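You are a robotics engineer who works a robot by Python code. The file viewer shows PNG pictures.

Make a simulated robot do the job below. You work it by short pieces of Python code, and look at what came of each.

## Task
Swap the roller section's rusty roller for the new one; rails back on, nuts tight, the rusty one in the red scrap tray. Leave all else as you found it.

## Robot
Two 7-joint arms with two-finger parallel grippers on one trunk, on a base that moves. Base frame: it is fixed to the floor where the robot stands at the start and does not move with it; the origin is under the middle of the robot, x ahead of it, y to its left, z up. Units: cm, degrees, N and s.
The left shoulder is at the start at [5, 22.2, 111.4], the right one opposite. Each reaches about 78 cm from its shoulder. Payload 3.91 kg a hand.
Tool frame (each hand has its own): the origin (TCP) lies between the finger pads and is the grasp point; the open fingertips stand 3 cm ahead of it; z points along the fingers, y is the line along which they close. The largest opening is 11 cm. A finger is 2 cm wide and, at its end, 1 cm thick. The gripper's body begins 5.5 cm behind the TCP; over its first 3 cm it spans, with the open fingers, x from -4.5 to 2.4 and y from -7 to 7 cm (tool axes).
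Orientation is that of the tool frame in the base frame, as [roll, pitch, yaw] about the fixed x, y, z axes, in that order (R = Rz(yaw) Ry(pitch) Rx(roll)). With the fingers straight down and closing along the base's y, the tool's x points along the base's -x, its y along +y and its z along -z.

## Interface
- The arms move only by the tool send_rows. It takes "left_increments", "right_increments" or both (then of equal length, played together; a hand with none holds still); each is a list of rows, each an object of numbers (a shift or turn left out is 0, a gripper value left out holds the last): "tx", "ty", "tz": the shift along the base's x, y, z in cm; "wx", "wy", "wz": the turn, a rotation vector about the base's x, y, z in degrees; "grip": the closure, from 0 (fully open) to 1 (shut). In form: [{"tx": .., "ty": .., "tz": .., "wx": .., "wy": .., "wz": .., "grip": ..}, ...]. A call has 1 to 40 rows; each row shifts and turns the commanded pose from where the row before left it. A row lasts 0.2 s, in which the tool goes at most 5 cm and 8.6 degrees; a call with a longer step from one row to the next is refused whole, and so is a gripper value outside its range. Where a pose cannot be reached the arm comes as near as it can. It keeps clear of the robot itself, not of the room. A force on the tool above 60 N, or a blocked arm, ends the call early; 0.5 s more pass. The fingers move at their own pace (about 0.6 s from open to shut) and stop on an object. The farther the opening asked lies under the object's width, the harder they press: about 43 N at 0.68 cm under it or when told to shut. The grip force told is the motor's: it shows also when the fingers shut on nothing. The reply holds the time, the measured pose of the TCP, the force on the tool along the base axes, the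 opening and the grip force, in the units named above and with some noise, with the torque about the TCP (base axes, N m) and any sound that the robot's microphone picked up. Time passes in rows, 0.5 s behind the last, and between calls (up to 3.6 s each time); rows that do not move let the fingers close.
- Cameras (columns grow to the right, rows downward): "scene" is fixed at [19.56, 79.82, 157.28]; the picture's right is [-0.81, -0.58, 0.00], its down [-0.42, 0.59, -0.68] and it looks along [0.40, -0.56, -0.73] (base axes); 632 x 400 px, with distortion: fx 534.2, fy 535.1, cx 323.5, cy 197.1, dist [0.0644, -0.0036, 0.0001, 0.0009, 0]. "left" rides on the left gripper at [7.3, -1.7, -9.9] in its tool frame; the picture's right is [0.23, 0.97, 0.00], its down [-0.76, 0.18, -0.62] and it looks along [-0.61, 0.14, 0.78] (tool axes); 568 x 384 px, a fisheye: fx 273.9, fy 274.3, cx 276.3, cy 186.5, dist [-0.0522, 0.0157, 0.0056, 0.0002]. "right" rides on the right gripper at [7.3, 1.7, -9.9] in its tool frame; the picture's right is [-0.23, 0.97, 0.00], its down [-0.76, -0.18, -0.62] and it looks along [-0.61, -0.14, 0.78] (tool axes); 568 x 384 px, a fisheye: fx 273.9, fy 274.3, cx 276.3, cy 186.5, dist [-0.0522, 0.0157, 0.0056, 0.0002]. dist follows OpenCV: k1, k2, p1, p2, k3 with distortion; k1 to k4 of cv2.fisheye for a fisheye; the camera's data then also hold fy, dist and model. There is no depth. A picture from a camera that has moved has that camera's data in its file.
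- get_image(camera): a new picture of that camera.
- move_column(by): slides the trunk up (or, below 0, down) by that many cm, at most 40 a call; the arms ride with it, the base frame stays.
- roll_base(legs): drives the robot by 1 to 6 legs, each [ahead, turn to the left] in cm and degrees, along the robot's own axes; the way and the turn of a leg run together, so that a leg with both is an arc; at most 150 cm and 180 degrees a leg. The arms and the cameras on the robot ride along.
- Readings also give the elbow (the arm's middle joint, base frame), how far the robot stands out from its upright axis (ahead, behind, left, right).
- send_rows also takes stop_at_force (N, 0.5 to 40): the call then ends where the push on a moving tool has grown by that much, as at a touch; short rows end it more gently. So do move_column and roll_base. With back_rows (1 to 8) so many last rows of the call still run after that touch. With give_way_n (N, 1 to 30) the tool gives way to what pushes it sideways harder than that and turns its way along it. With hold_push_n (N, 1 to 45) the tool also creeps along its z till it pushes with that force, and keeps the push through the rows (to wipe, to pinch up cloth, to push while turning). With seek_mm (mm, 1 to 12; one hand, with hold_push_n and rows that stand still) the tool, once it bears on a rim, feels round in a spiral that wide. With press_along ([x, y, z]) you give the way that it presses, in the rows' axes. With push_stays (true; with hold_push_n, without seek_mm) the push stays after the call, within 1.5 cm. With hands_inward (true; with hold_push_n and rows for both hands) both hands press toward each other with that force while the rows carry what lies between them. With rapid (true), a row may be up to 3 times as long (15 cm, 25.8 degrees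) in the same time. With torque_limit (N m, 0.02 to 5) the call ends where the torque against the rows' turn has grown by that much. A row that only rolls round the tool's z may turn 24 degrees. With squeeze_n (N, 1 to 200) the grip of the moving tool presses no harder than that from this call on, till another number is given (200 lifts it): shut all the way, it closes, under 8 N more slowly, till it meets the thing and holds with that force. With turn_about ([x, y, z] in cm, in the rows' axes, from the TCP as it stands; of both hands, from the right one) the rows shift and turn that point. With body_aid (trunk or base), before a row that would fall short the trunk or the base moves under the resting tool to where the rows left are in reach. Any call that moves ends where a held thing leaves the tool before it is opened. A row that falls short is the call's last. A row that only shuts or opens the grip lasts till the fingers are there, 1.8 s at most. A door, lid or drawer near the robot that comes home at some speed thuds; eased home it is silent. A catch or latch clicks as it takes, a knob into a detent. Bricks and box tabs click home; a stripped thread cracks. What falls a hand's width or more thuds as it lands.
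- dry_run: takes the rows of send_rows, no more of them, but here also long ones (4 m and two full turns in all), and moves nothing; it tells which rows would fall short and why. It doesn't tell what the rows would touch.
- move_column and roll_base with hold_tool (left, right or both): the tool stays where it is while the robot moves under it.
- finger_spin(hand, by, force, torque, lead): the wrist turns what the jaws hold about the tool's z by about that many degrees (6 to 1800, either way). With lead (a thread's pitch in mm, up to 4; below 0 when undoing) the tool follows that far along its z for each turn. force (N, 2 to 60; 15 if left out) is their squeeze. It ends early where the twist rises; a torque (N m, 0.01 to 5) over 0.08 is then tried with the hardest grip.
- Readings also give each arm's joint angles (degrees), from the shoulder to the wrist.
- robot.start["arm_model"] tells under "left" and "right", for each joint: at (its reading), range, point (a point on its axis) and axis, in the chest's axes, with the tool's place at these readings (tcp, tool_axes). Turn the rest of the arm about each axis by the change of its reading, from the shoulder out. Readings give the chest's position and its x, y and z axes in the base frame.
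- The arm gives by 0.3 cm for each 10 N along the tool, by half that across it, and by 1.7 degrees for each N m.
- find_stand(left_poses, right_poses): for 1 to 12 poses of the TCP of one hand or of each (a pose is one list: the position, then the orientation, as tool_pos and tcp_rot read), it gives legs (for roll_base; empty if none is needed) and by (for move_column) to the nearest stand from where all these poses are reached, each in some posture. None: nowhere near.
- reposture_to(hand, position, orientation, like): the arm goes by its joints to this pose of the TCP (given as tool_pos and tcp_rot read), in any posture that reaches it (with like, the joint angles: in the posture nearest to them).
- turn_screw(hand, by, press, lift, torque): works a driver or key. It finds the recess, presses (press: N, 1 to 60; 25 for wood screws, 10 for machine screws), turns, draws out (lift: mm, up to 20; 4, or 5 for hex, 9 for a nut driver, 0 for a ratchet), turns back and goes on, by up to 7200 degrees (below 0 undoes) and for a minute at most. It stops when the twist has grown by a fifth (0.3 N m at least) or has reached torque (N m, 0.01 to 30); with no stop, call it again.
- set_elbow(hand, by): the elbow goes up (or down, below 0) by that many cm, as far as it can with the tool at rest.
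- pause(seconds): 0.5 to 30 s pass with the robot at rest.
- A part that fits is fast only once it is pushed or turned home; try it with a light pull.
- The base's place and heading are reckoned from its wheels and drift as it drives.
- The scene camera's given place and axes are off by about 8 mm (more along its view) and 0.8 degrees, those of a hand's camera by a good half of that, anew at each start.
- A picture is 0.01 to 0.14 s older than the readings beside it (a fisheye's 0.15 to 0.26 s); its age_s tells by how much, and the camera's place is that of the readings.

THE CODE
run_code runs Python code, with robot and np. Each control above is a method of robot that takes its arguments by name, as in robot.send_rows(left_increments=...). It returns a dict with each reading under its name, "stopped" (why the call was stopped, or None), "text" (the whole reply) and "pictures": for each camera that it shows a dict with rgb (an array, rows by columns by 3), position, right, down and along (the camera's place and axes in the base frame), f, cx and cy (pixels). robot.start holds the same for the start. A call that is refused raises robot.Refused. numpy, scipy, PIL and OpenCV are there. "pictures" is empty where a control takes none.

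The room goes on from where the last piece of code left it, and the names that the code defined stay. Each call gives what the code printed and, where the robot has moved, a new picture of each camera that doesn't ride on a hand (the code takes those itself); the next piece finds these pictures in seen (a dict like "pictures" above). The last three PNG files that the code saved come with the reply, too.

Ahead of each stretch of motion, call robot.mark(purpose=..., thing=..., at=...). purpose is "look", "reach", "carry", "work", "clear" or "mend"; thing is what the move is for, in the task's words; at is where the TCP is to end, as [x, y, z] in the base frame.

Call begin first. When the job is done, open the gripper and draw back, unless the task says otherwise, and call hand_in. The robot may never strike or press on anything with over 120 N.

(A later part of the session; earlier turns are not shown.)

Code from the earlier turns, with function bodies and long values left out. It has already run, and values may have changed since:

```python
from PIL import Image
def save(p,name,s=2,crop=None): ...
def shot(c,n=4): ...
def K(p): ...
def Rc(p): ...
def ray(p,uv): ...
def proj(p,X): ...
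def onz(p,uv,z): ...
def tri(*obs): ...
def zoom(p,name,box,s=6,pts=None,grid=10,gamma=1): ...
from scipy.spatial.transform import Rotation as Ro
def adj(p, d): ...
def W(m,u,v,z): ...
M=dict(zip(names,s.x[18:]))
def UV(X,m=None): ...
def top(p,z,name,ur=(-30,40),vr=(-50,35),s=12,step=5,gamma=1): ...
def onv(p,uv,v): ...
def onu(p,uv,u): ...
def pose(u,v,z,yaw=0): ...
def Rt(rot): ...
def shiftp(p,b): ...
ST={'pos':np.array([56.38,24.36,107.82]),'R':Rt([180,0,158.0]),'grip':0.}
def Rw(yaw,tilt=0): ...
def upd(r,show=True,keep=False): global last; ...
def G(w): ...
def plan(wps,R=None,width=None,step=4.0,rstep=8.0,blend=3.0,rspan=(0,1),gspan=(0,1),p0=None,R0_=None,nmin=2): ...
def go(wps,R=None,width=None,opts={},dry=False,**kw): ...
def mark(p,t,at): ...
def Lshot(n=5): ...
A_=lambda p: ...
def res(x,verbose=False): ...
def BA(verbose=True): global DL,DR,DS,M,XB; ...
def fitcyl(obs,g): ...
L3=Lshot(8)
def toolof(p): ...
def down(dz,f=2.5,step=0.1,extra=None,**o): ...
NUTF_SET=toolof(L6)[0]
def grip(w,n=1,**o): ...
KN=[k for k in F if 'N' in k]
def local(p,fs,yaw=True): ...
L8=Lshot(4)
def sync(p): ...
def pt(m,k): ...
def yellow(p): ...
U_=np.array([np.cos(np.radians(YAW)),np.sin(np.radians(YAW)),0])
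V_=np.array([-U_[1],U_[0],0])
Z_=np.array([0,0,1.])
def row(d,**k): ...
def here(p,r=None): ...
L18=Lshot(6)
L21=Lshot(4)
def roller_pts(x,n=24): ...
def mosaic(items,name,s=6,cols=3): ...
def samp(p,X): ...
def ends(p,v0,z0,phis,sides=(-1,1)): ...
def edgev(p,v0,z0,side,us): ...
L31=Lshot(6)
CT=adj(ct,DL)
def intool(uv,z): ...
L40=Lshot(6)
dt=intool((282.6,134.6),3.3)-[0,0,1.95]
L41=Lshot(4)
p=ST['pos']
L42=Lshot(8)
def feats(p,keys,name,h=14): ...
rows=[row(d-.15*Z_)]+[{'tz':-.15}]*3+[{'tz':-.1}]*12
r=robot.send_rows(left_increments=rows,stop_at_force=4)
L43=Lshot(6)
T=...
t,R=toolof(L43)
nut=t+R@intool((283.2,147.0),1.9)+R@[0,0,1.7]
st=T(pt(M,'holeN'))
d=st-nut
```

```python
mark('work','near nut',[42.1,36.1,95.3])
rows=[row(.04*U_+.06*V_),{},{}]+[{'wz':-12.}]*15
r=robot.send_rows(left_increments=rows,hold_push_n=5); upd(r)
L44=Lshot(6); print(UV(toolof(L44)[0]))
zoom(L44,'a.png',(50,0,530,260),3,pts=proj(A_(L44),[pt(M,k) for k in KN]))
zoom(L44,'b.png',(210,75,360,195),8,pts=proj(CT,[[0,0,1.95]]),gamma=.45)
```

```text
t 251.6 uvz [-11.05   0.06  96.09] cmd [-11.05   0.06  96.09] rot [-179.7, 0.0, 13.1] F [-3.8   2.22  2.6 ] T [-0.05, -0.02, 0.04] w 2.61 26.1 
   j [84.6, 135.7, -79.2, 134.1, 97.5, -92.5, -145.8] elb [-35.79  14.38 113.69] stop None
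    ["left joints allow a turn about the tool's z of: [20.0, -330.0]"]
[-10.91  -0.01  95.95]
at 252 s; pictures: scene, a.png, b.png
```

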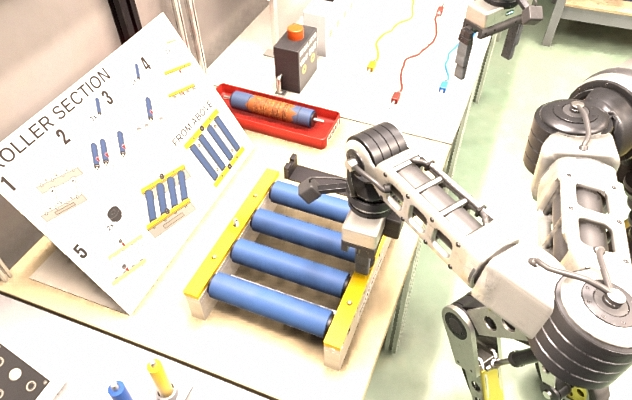

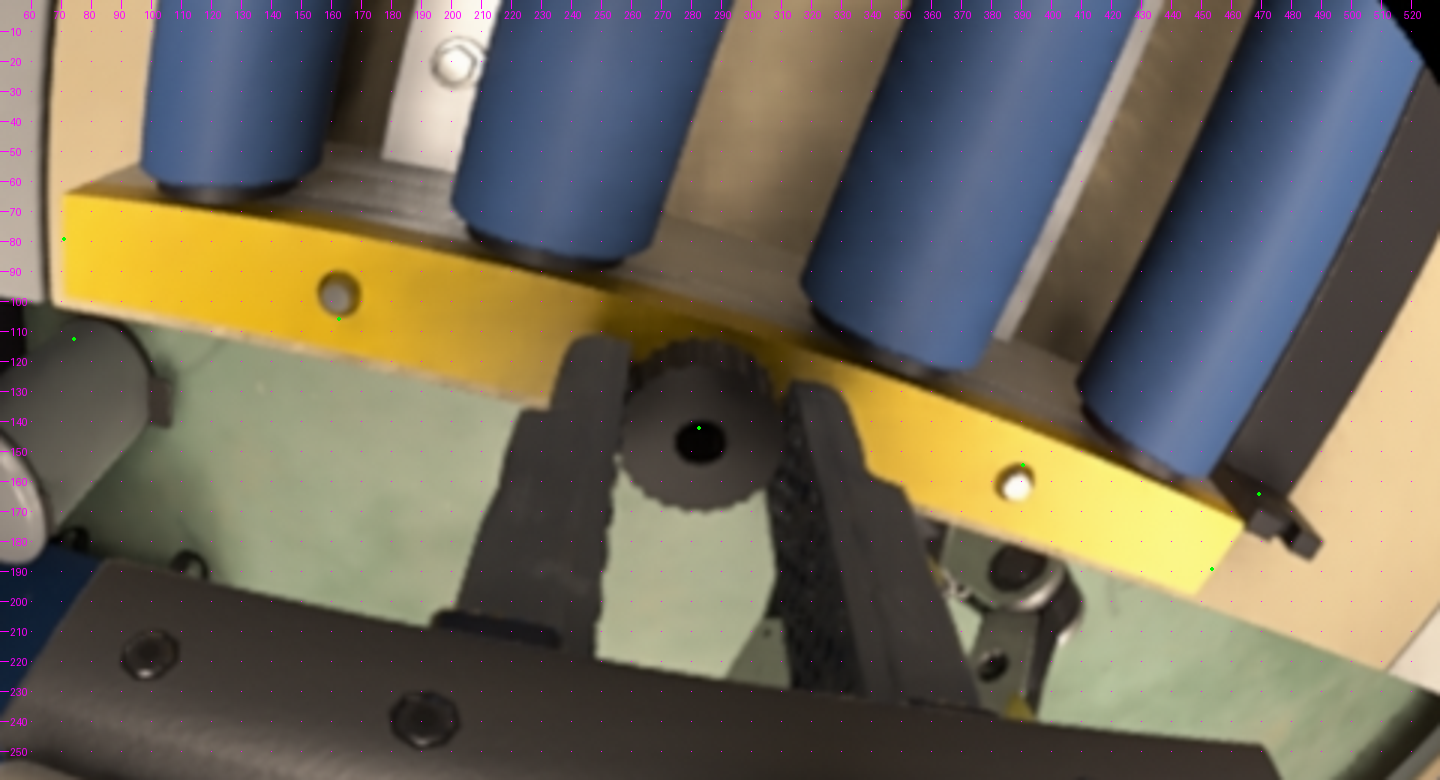

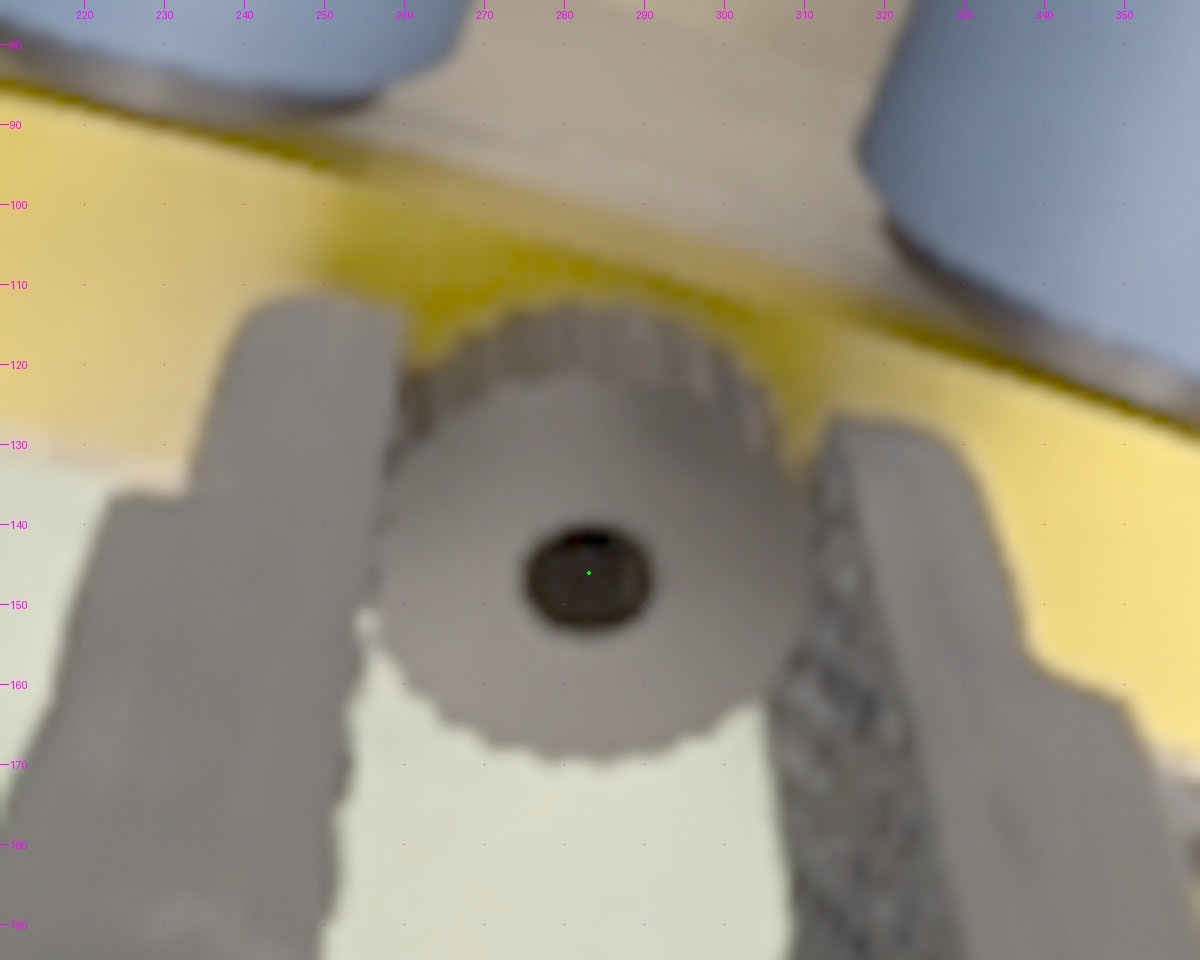

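```python
r=robot.send_rows(left_increments=[{'grip':G(3.6)},row(-.05*U_+.02*V_+.08*Z_)]+[{'wz':w} for w in(10,20,20,20,20,20,20,20,20,10)],squeeze_n=200); upd(r)
L45=Lshot(6); print(UV(toolof(L45)[0]))
zoom(L45,'a.png',(210,75,360,195),6,pts=proj(CT,[[0,0,1.95]]),gamma=.45)
r=robot.finger_spin(hand='left',by=1800,force=15,torque=0.8,lead=2.0); upd(r)
L46=Lshot(6); print(UV(toolof(L46)[0]))
zoom(L46,'b.png',(50,0,530,260),3,pts=proj(A_(L46),[pt(M,k) for k in KN]))
zoom(L46,'c.png',(210,75,360,195),8,pts=proj(CT,[[0,0,1.95]]),gamma=.45)
```

```text
t 254.6 uvz [-10.88  -0.02  95.9 ] cmd [-10.88  -0.02  95.9 ] rot [179.9, -0.1, -166.7] F [-0.24 -0.15 -0.6 ] T [0.04, 0.01, 0.01] w 3.63 0.1 
   j [71.8, 137.7, -74.8, 133.9, 101.6, -82.8, 32.6] elb [-36.05  13.86 117.96] stop None
    ["left joints allow a turn about the tool's z of: [200.0, -150.0]"]
[-10.94  -0.09  95.85]
t 317.3 uvz [-10.94   0.03  95.35] cmd [-10.94   0.03  95.35] rot [-179.9, 0.2, 128.7] F [ 0.91 -0.93 -0.3 ] T [-0.02, 0.01, 0.0] w 4.12 0.1 
   j [48.8, 143.4, -70.2, 134.0, 109.8, -63.3, -37.6] elb [-35.16  10.08 126.48] stop it turns too hard, or the strokes slip, at about 0.69 N m
    ['fingers rolled: 1311.0', 'strokes: 11', 'stopped: it turns too hard, or the strokes slip, at about 0.69 N m']
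[-11.01   0.13  95.22]
at 317 s; pictures: scene, a.png, b.png, c.png
```

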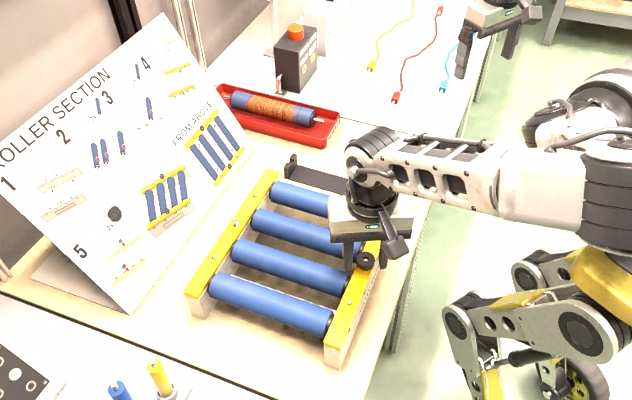

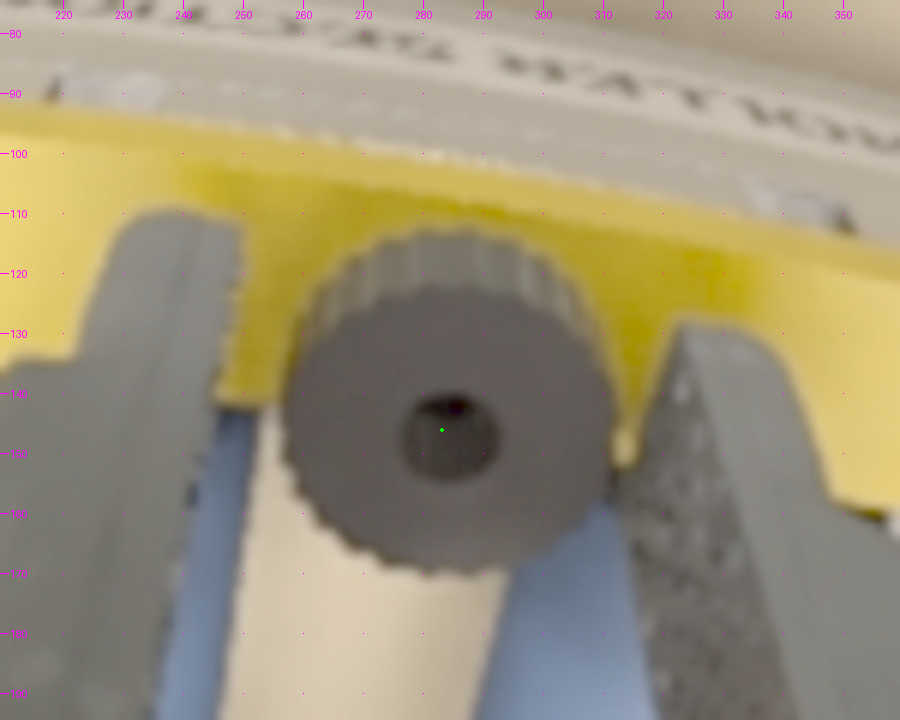

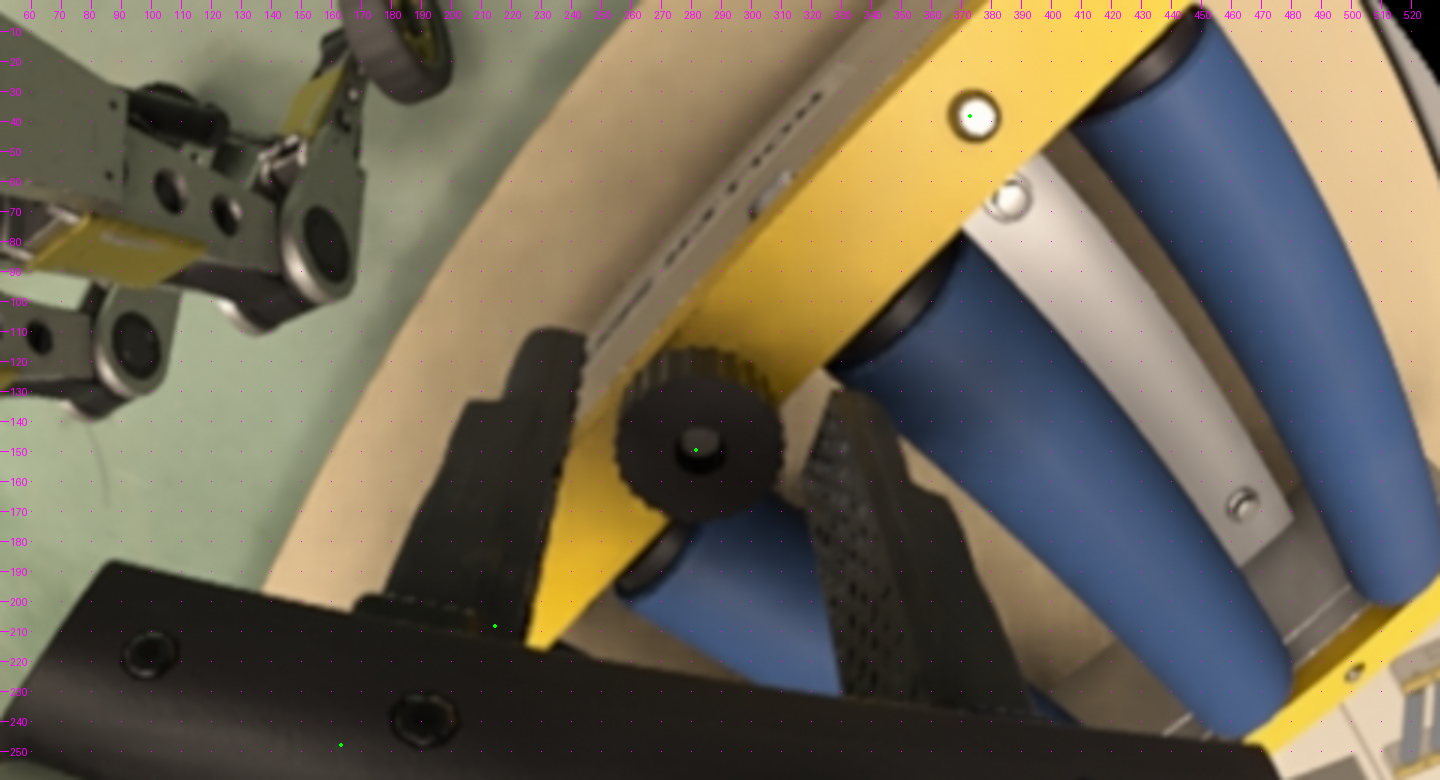

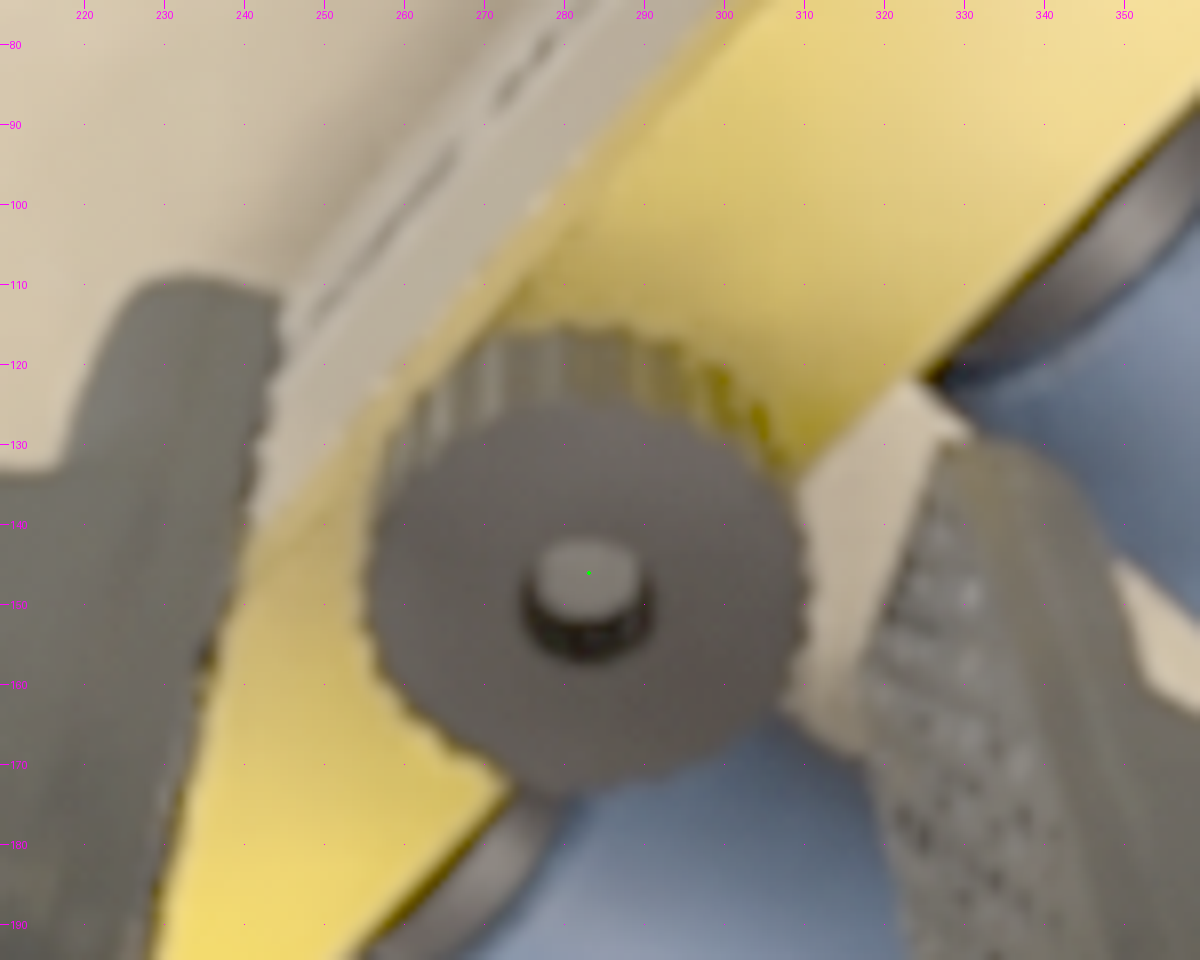

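```python
ST['pos']=here(L46); ST['R']=Rt([180,0.05,128.7])
mark('reach','far nut',NUTF_SET)
tgt=np.r_[NUTF_SET[:2],90.0]
wps=[ST['pos']+[0,0,5.5],np.r_[NUTF_SET[:2],99.5],tgt]
rows=plan(wps,Rw(0),rspan=(.1,.85)); t=robot.dry_run(left_increments=rows)['text']; print(t); assert 'every row' in t
r=go(wps,Rw(0),4.6,rspan=(.1,.85),gspan=(.2,1))
L47=Lshot(6); print(UV(toolof(L47)[0]),UV(NUTF_SET))
zoom(L47,'a.png',(210,75,360,195),8,pts=proj(CT,[[0,0,3.35],[0,0,1.98]]),gamma=.45)
```

```text
every row is in reach
t 321.1 uvz [  1.28 -32.11  90.07] cmd [  1.37 -32.08  90.  ] rot [-179.7, -0.1, -166.8] F [0.36 0.22 1.5 ] T [0.02, 0.02, 0.02] w 4.6 0.0 
   j [-47.5, 136.9, 27.2, 107.7, 114.2, -54.7, 75.3] elb [ -6.86  -9.21 125.23] stop None
    ["left joints allow a turn about the tool's z of: [250.0, -100.0]"]
[  1.34 -32.04  89.98] [  1.37 -32.08  88.69]
at 321 s; pictures: scene, a.png
```

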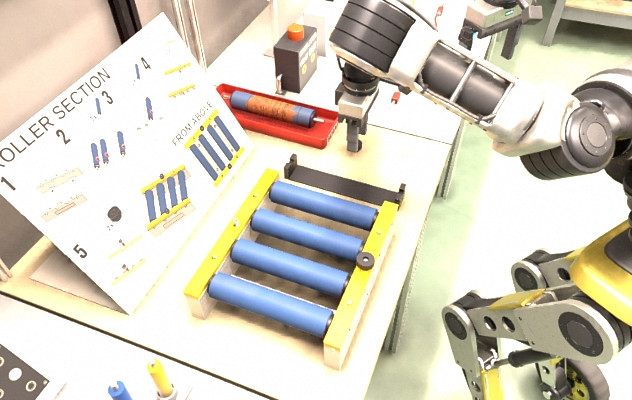

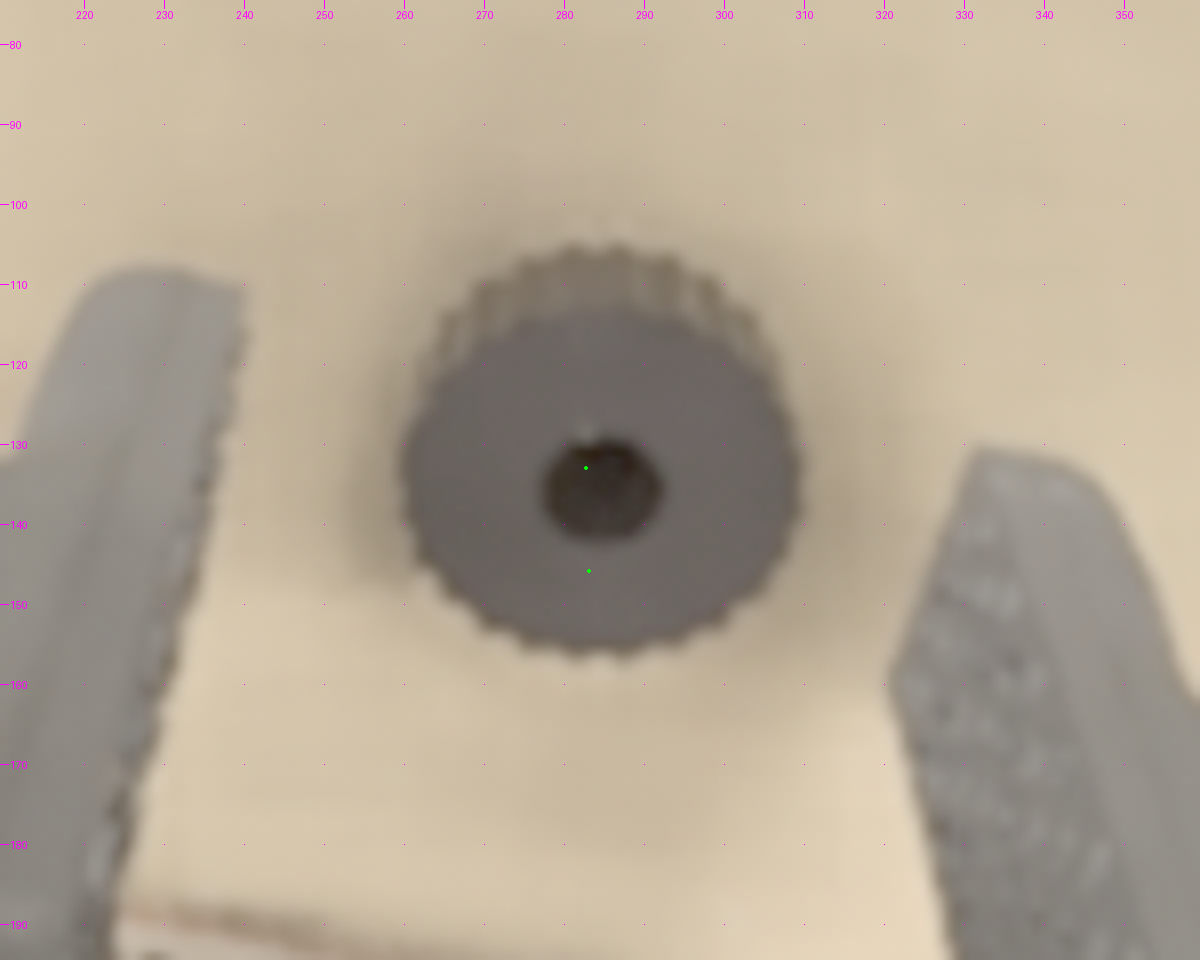

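```python
dt=intool((284.7,135.8),3.35)-[0,0,1.95]; d=ST['R']@dt; print(dt)
p0=here(L47)
r=robot.send_rows(left_increments=[row(d*.4),row(d*.4),row(d*.2),{},{'grip':1.}],squeeze_n=30); ST['pos']=p0+d; upd(r,keep=True)
L48=Lshot(4); assert 2.4<r['left_grip_width']<2.9
mark('carry','far nut',[63.53,41.1,96.2])
ST['pos']=(here(L48)+ST['pos'])/2; p=ST['pos']
wps=[np.r_[p[:2],100],[63.53,41.1,100.5],[63.53,41.1,97.6]]
t=robot.dry_run(left_increments=plan(wps))['text']; print(t); assert 'every row' in t
r=go(wps,Rw(0))
L49=Lshot(8); print(UV(toolof(L49)[0]))
KF=['pinF-','rF-near','rF-far','pinF+','rF+near','rF+far']
zoom(L49,'a.png',(50,0,530,260),3,pts=proj(A_(L49),[pt(M,k) for k in KF]))
zoom(L49,'b.png',(210,75,360,195),8,pts=proj(CT,[[0,0,1.95]]),gamma=.45)
feats(L49,KF,'c.png')
```

```text
[-0.14  0.14  1.4 ]
t 322.8 uvz [  1.44 -31.79  88.58] cmd [  1.45 -31.93  88.62] rot [-179.7, -0.1, -166.7] F [0.43 0.1  0.5 ] T [0.04, -0.01, 0.01] w 2.66 27.9 
   j [-49.6, 137.0, 26.7, 107.1, 113.0, -52.8, 75.4] elb [ -6.32  -9.36 124.35] stop None
    ["left joints allow a turn about the tool's z of: [250.0, -100.0]"]
every row is in reach
t 326.1 uvz [11.04 -0.03 97.55] cmd [11.02  0.01 97.6 ] rot [-179.9, 0.0, -166.7] F [0.73 1.37 0.7 ] T [0.01, 0.0, -0.01] w 2.66 27.6 
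   j [22.8, 103.9, -27.9, 83.5, 103.4, -87.1, 22.3] elb [-16.46   9.27 117.93] stop None
    ["left joints allow a turn about the tool's z of: [190.0, -180.0]"]
[10.99 -0.01 97.69]
{'pinF-': (158, 80), 'rF-near': (71, 56), 'rF-far': (73, 88), 'pinF+': (368, 125), 'rF+near': (444, 136), 'rF+far': (430, 160)}
at 326 s; pictures: scene, a.png, b.png, c.png
```

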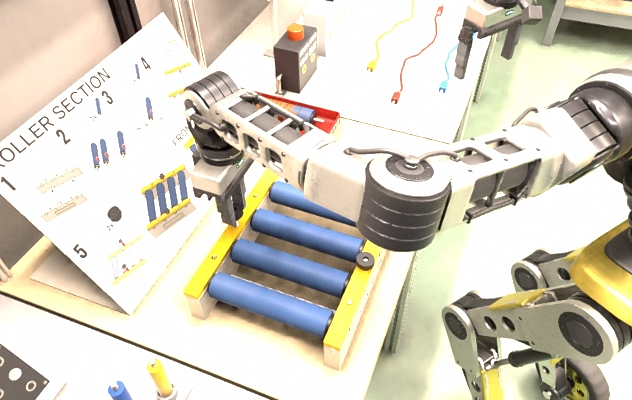

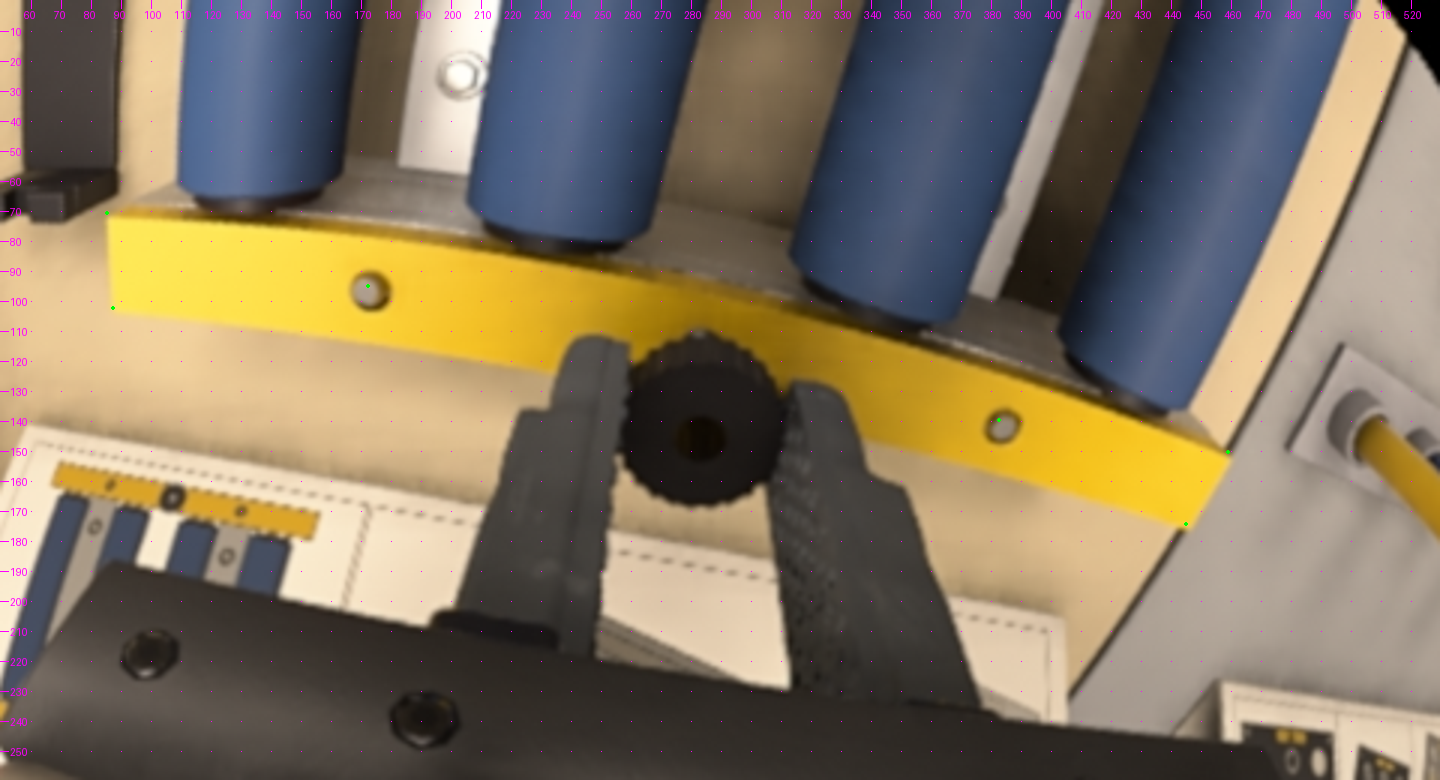

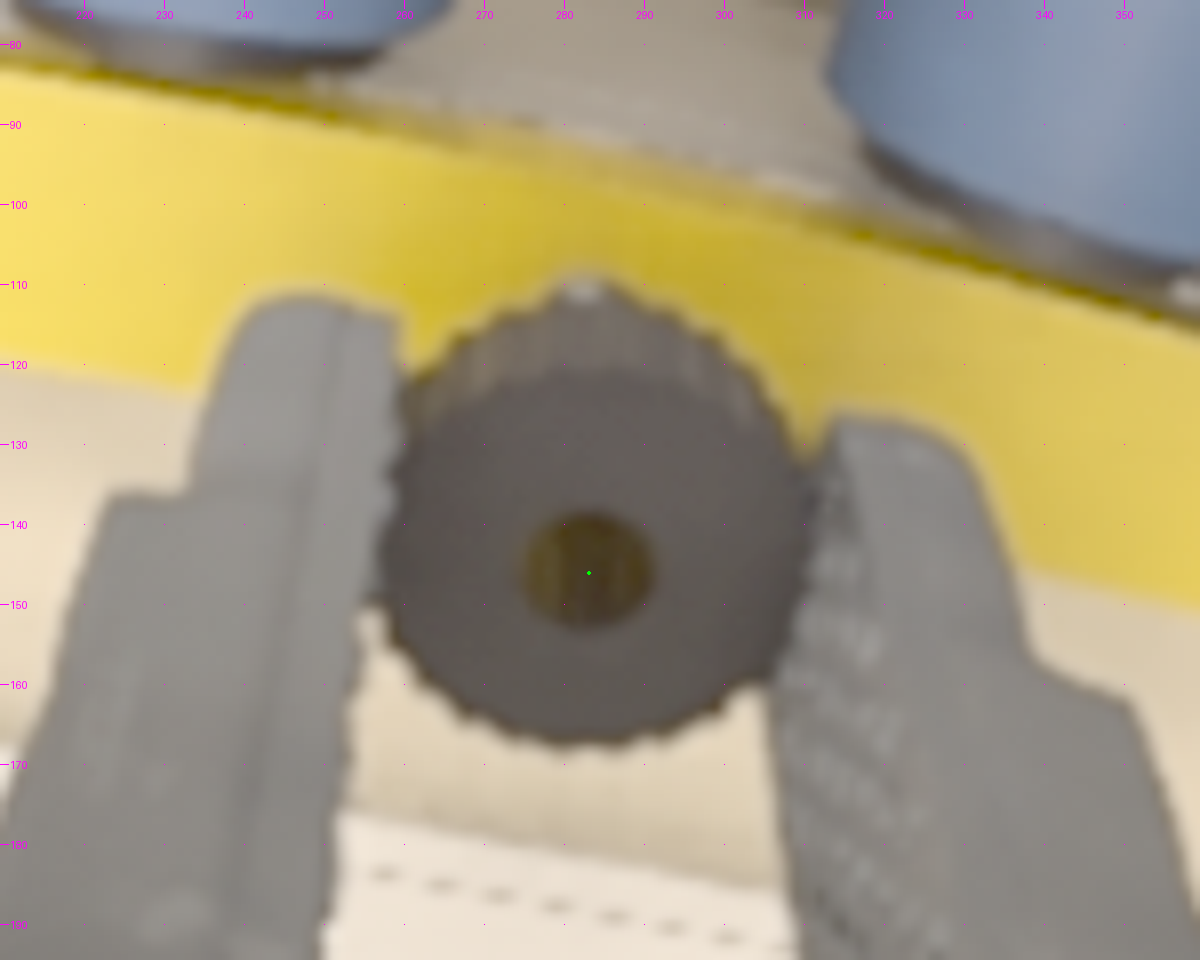

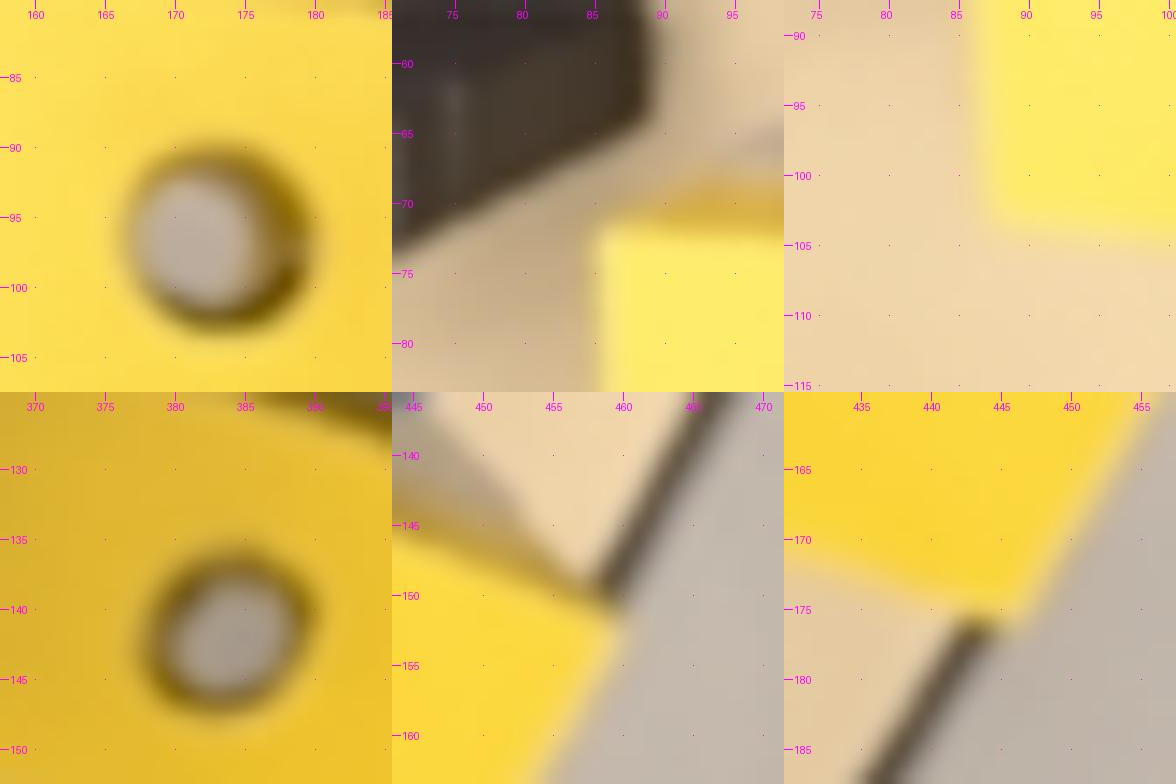

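```python
T=local(L49,{'pinF-':(173,96.5),'pinF+':(383.7,141.7),'rF-near':(85,71.5),'rF-far':(87.2,103.6),'rF+near':(460,151.8),'rF+far':(445.8,176.6)})
t,R=toolof(L49); nut=t+R@intool((283.1,145.8),1.95)+R@[0,0,1.7]; st=T(pt(M,'holeF'))-.055*U_-.02*V_; d=st-nut; print(UV(st)-UV(nut))
d[2]=0
rows=[row(d-.15*Z_)]+[{'tz':-.15}]*3+[{'tz':-.1}]*12
r=robot.send_rows(left_increments=rows,stop_at_force=4); upd(r)
L50=Lshot(6); print(UV(toolof(L50)[0]))
zoom(L50,'a.png',(50,0,530,260),3,pts=proj(A_(L50),[pt(M,k) for k in KF]))
feats(L50,KF,'c.png')
```

```text
local [ 0.04  0.1   0.13 -0.06] res [-0.1 -0.   0.2  0.1  0.1  0.2 -0.1 -0.2 -0.1  0.3 -0.1 -0.4]
[ 0.05  0.1  -2.22]
t 328.6 uvz [11.17  0.05 96.84] cmd [11.17  0.05 96.84] rot [-179.9, 0.0, -166.7] F [ 0.42 -0.41  0.3 ] T [0.01, 0.01, 0.0] w 2.66 27.3 
   j [22.8, 103.5, -29.1, 83.4, 103.2, -85.9, 22.2] elb [-16.22   9.18 117.44] stop stopped in row 10 (left hand): the force on the tool changed by as much as was asked; the commanded pose now lies on the row's line, as far along as the tool got
    ["left joints allow a turn about the tool's z of: [190.0, -150.0]", "stopped in row 10 (left hand): the force on the tool changed by as much as was asked; the commanded pose now lies on the row's line, as far along as the tool got"]
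[11.18  0.08 96.78]
{'pinF-': (152, 82), 'rF-near': (62, 57), 'rF-far': (65, 90), 'pinF+': (372, 129), 'rF+near': (450, 140), 'rF+far': (435, 165)}
at 329 s; pictures: scene, a.png, c.png
```

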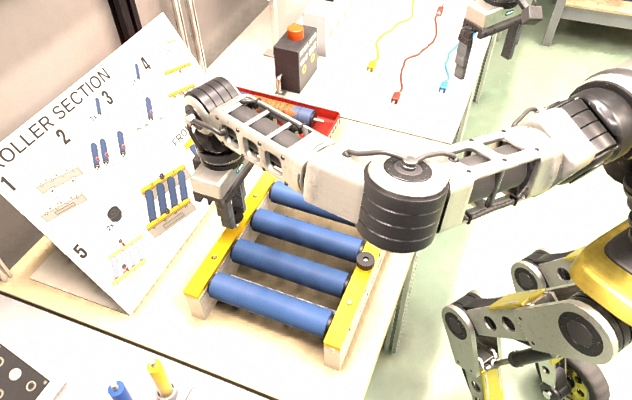

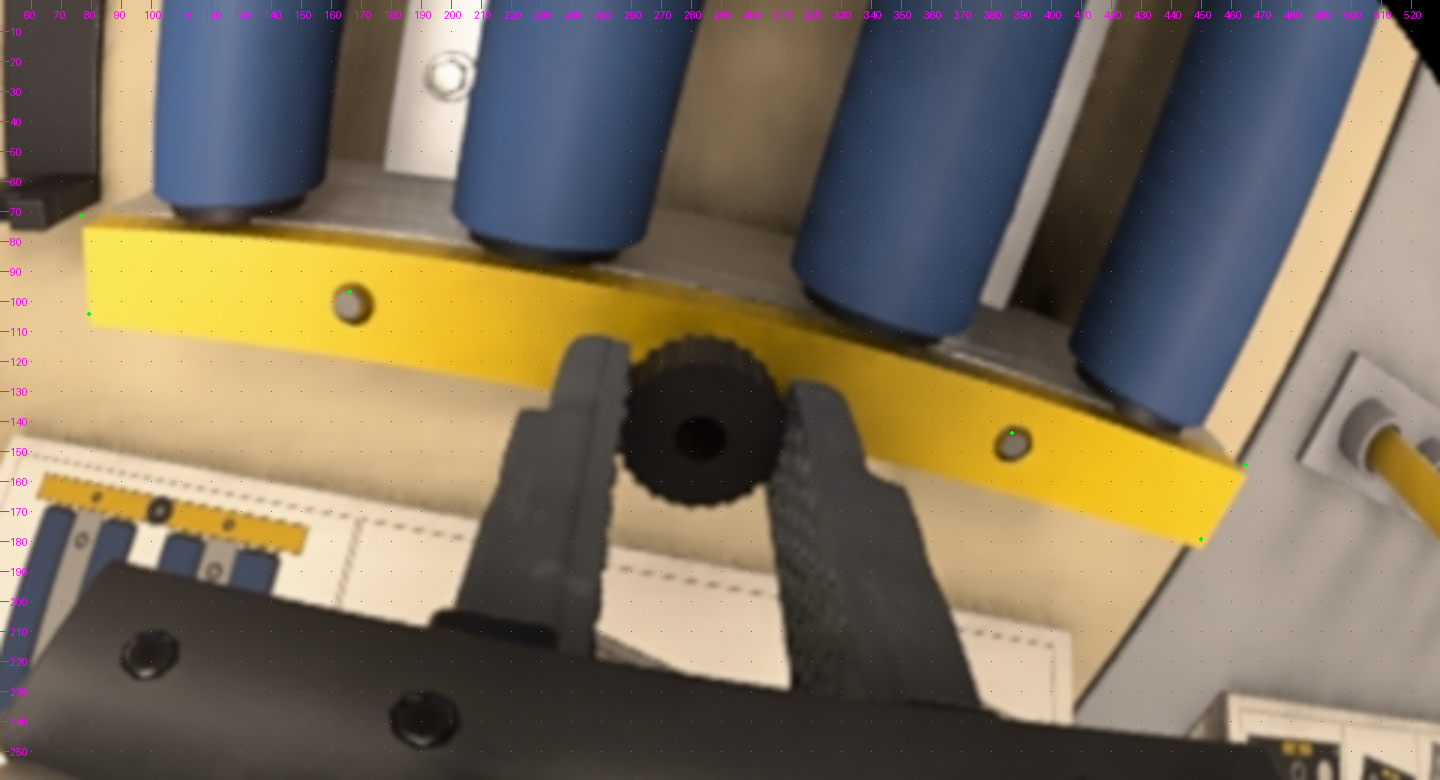

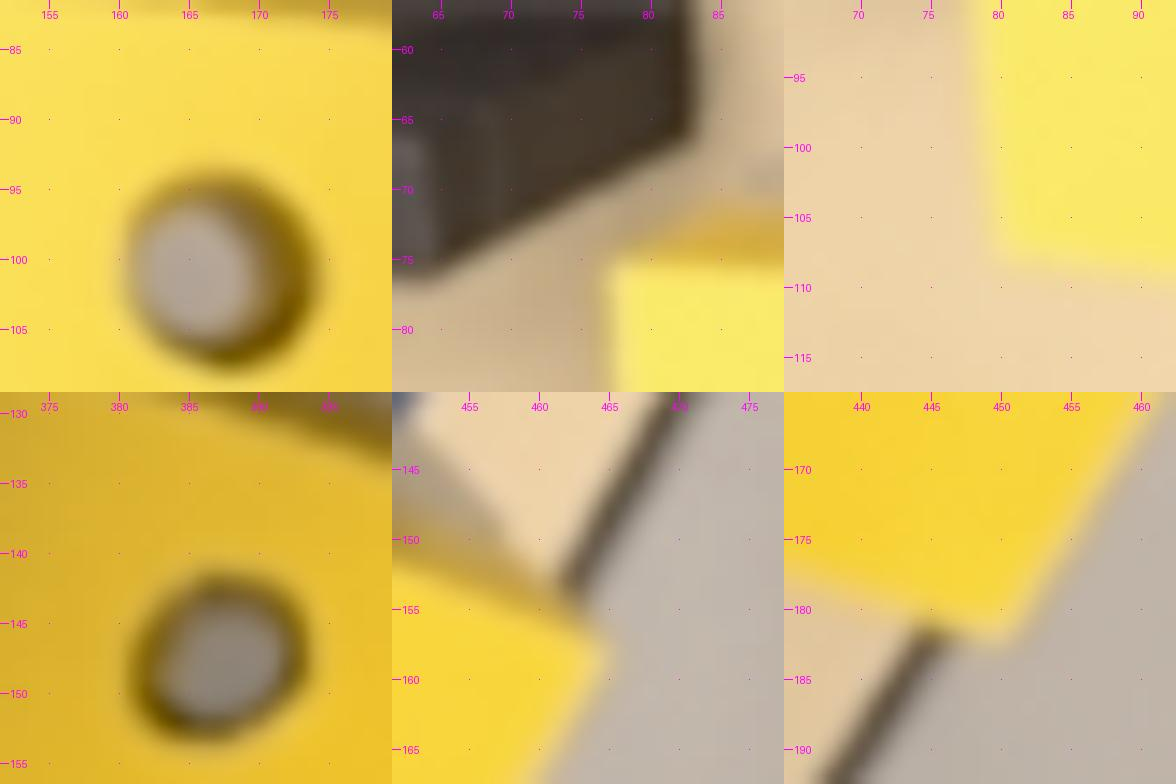

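```python
mark('work','far nut',[63.55,41.15,95.3])
rows=[{},{}]+[{'wz':-12.}]*14+[{}]
r=robot.send_rows(left_increments=rows,hold_push_n=5); upd(r)
Lshot(3); L51=Lshot(4); print(UV(toolof(L51)[0]))
zoom(L51,'a.png',(50,0,530,260),3,pts=proj(A_(L51),[pt(M,k) for k in KF]))
zoom(L51,'b.png',(210,75,360,195),6,pts=proj(CT,[[0,0,1.95]]),gamma=.45)
```

```text
t 332.1 uvz [11.   -0.01 96.15] cmd [11.   -0.01 96.15] rot [180.0, 0.3, 25.0] F [-3.98 -1.23  4.5 ] T [0.0, 0.14, -0.02] w 2.66 28.1 
   j [31.4, 100.2, -34.6, 83.4, 99.1, -88.6, -145.1] elb [-15.84   9.39 115.59] stop None
    ["left joints allow a turn about the tool's z of: [20.0, -320.0]"]
[11.06  0.03 96.16]
at 332 s; pictures: scene, a.png, b.png
```

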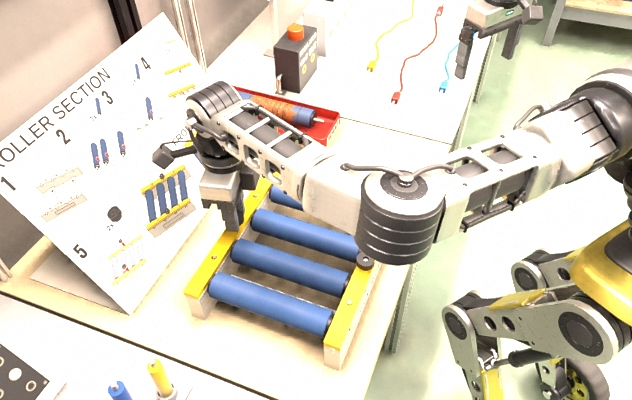

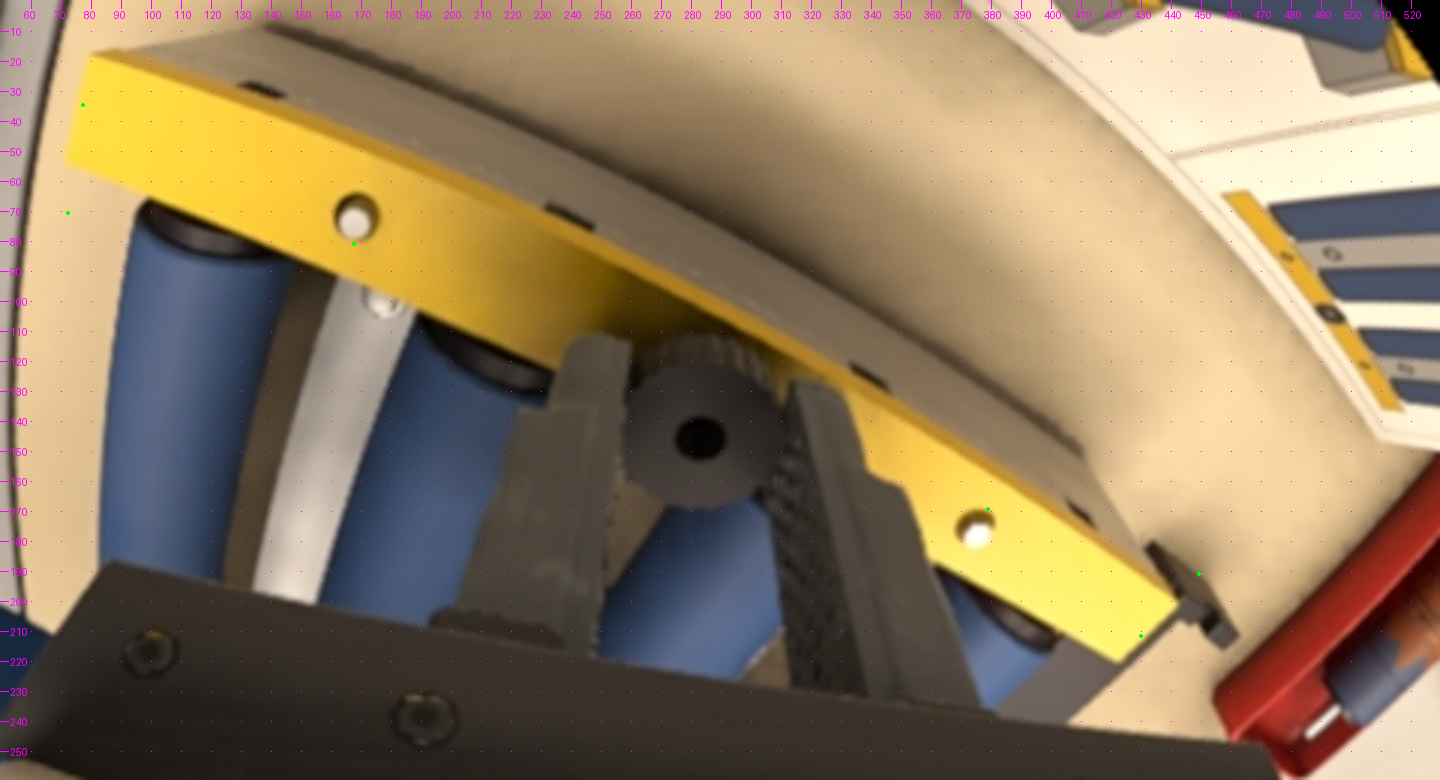

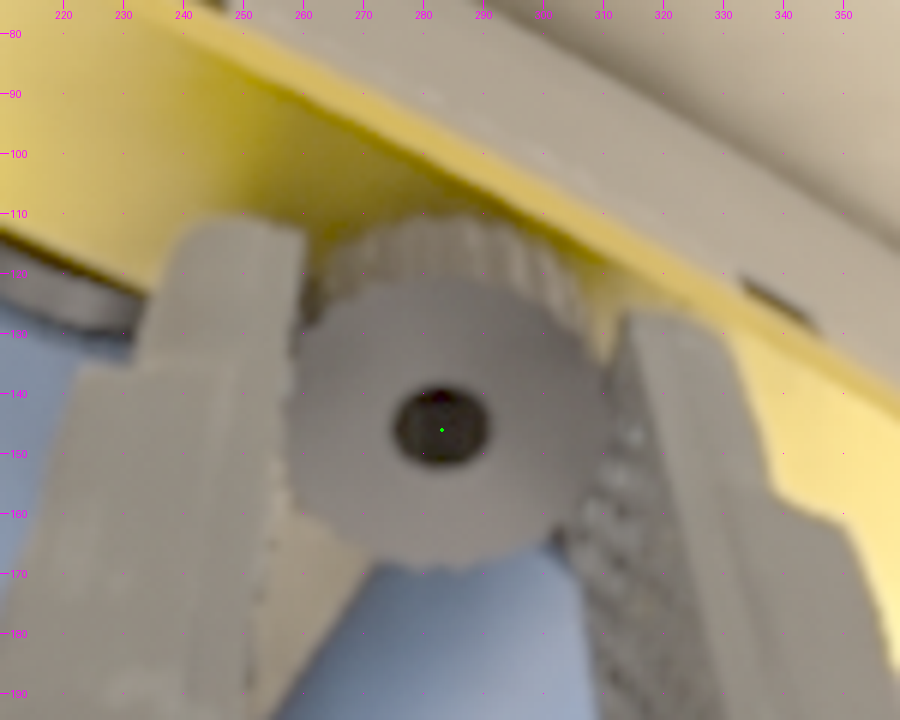

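```python
r=robot.send_rows(left_increments=[{'grip':G(3.6)},row(-.06*U_-.02*V_+.13*Z_)]+[{'wz':w} for w in(10,20,20,20,20,20,20,20,12,6)],squeeze_n=200); upd(r)
r=robot.finger_spin(hand='left',by=1800,force=15,torque=0.8,lead=2.0); upd(r)
L52=Lshot(6); print(UV(toolof(L52)[0]))
zoom(L52,'b.png',(50,0,530,260),3,pts=proj(A_(L52),[pt(M,k) for k in KF+['nutF']]))
mosaic([(q,(262,128,304,168),None) for q in (L3,L52,L8,L46)],'c.png',s=9,cols=4)
im=np.array(Image.open('c.png')).astype(float); Image.fromarray(np.clip(im*2.3,0,255).astype(np.uint8)).save('c.png')
```

```text
t 335.2 uvz [11.11  0.   95.94] cmd [11.11  0.   95.94] rot [-179.8, 0.1, -166.9] F [-0.91  0.52 -1.  ] T [0.02, 0.02, -0.02] w 3.66 0.1 
   j [26.6, 102.1, -32.5, 83.8, 101.6, -85.7, 22.6] elb [-16.44   9.14 116.62] stop None
    ["left joints allow a turn about the tool's z of: [190.0, -150.0]"]
t 398.1 uvz [11.04 -0.03 95.4 ] cmd [11.04 -0.03 95.4 ] rot [-179.9, 0.8, 88.5] F [-0.61  0.04 -0.3 ] T [0.0, 0.02, 0.03] w 4.25 0.0 
   j [34.2, 99.9, -38.0, 83.6, 99.3, -87.6, -82.0] elb [-16.13   9.49 115.53] stop it turns too hard, or the strokes slip, at about 0.56 N m
    ['fingers rolled: 1315.0', 'strokes: 11', 'stopped: it turns too hard, or the strokes slip, at about 0.56 N m']
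[11.03  0.   95.48]
at 398 s; pictures: scene, b.png, c.png
```

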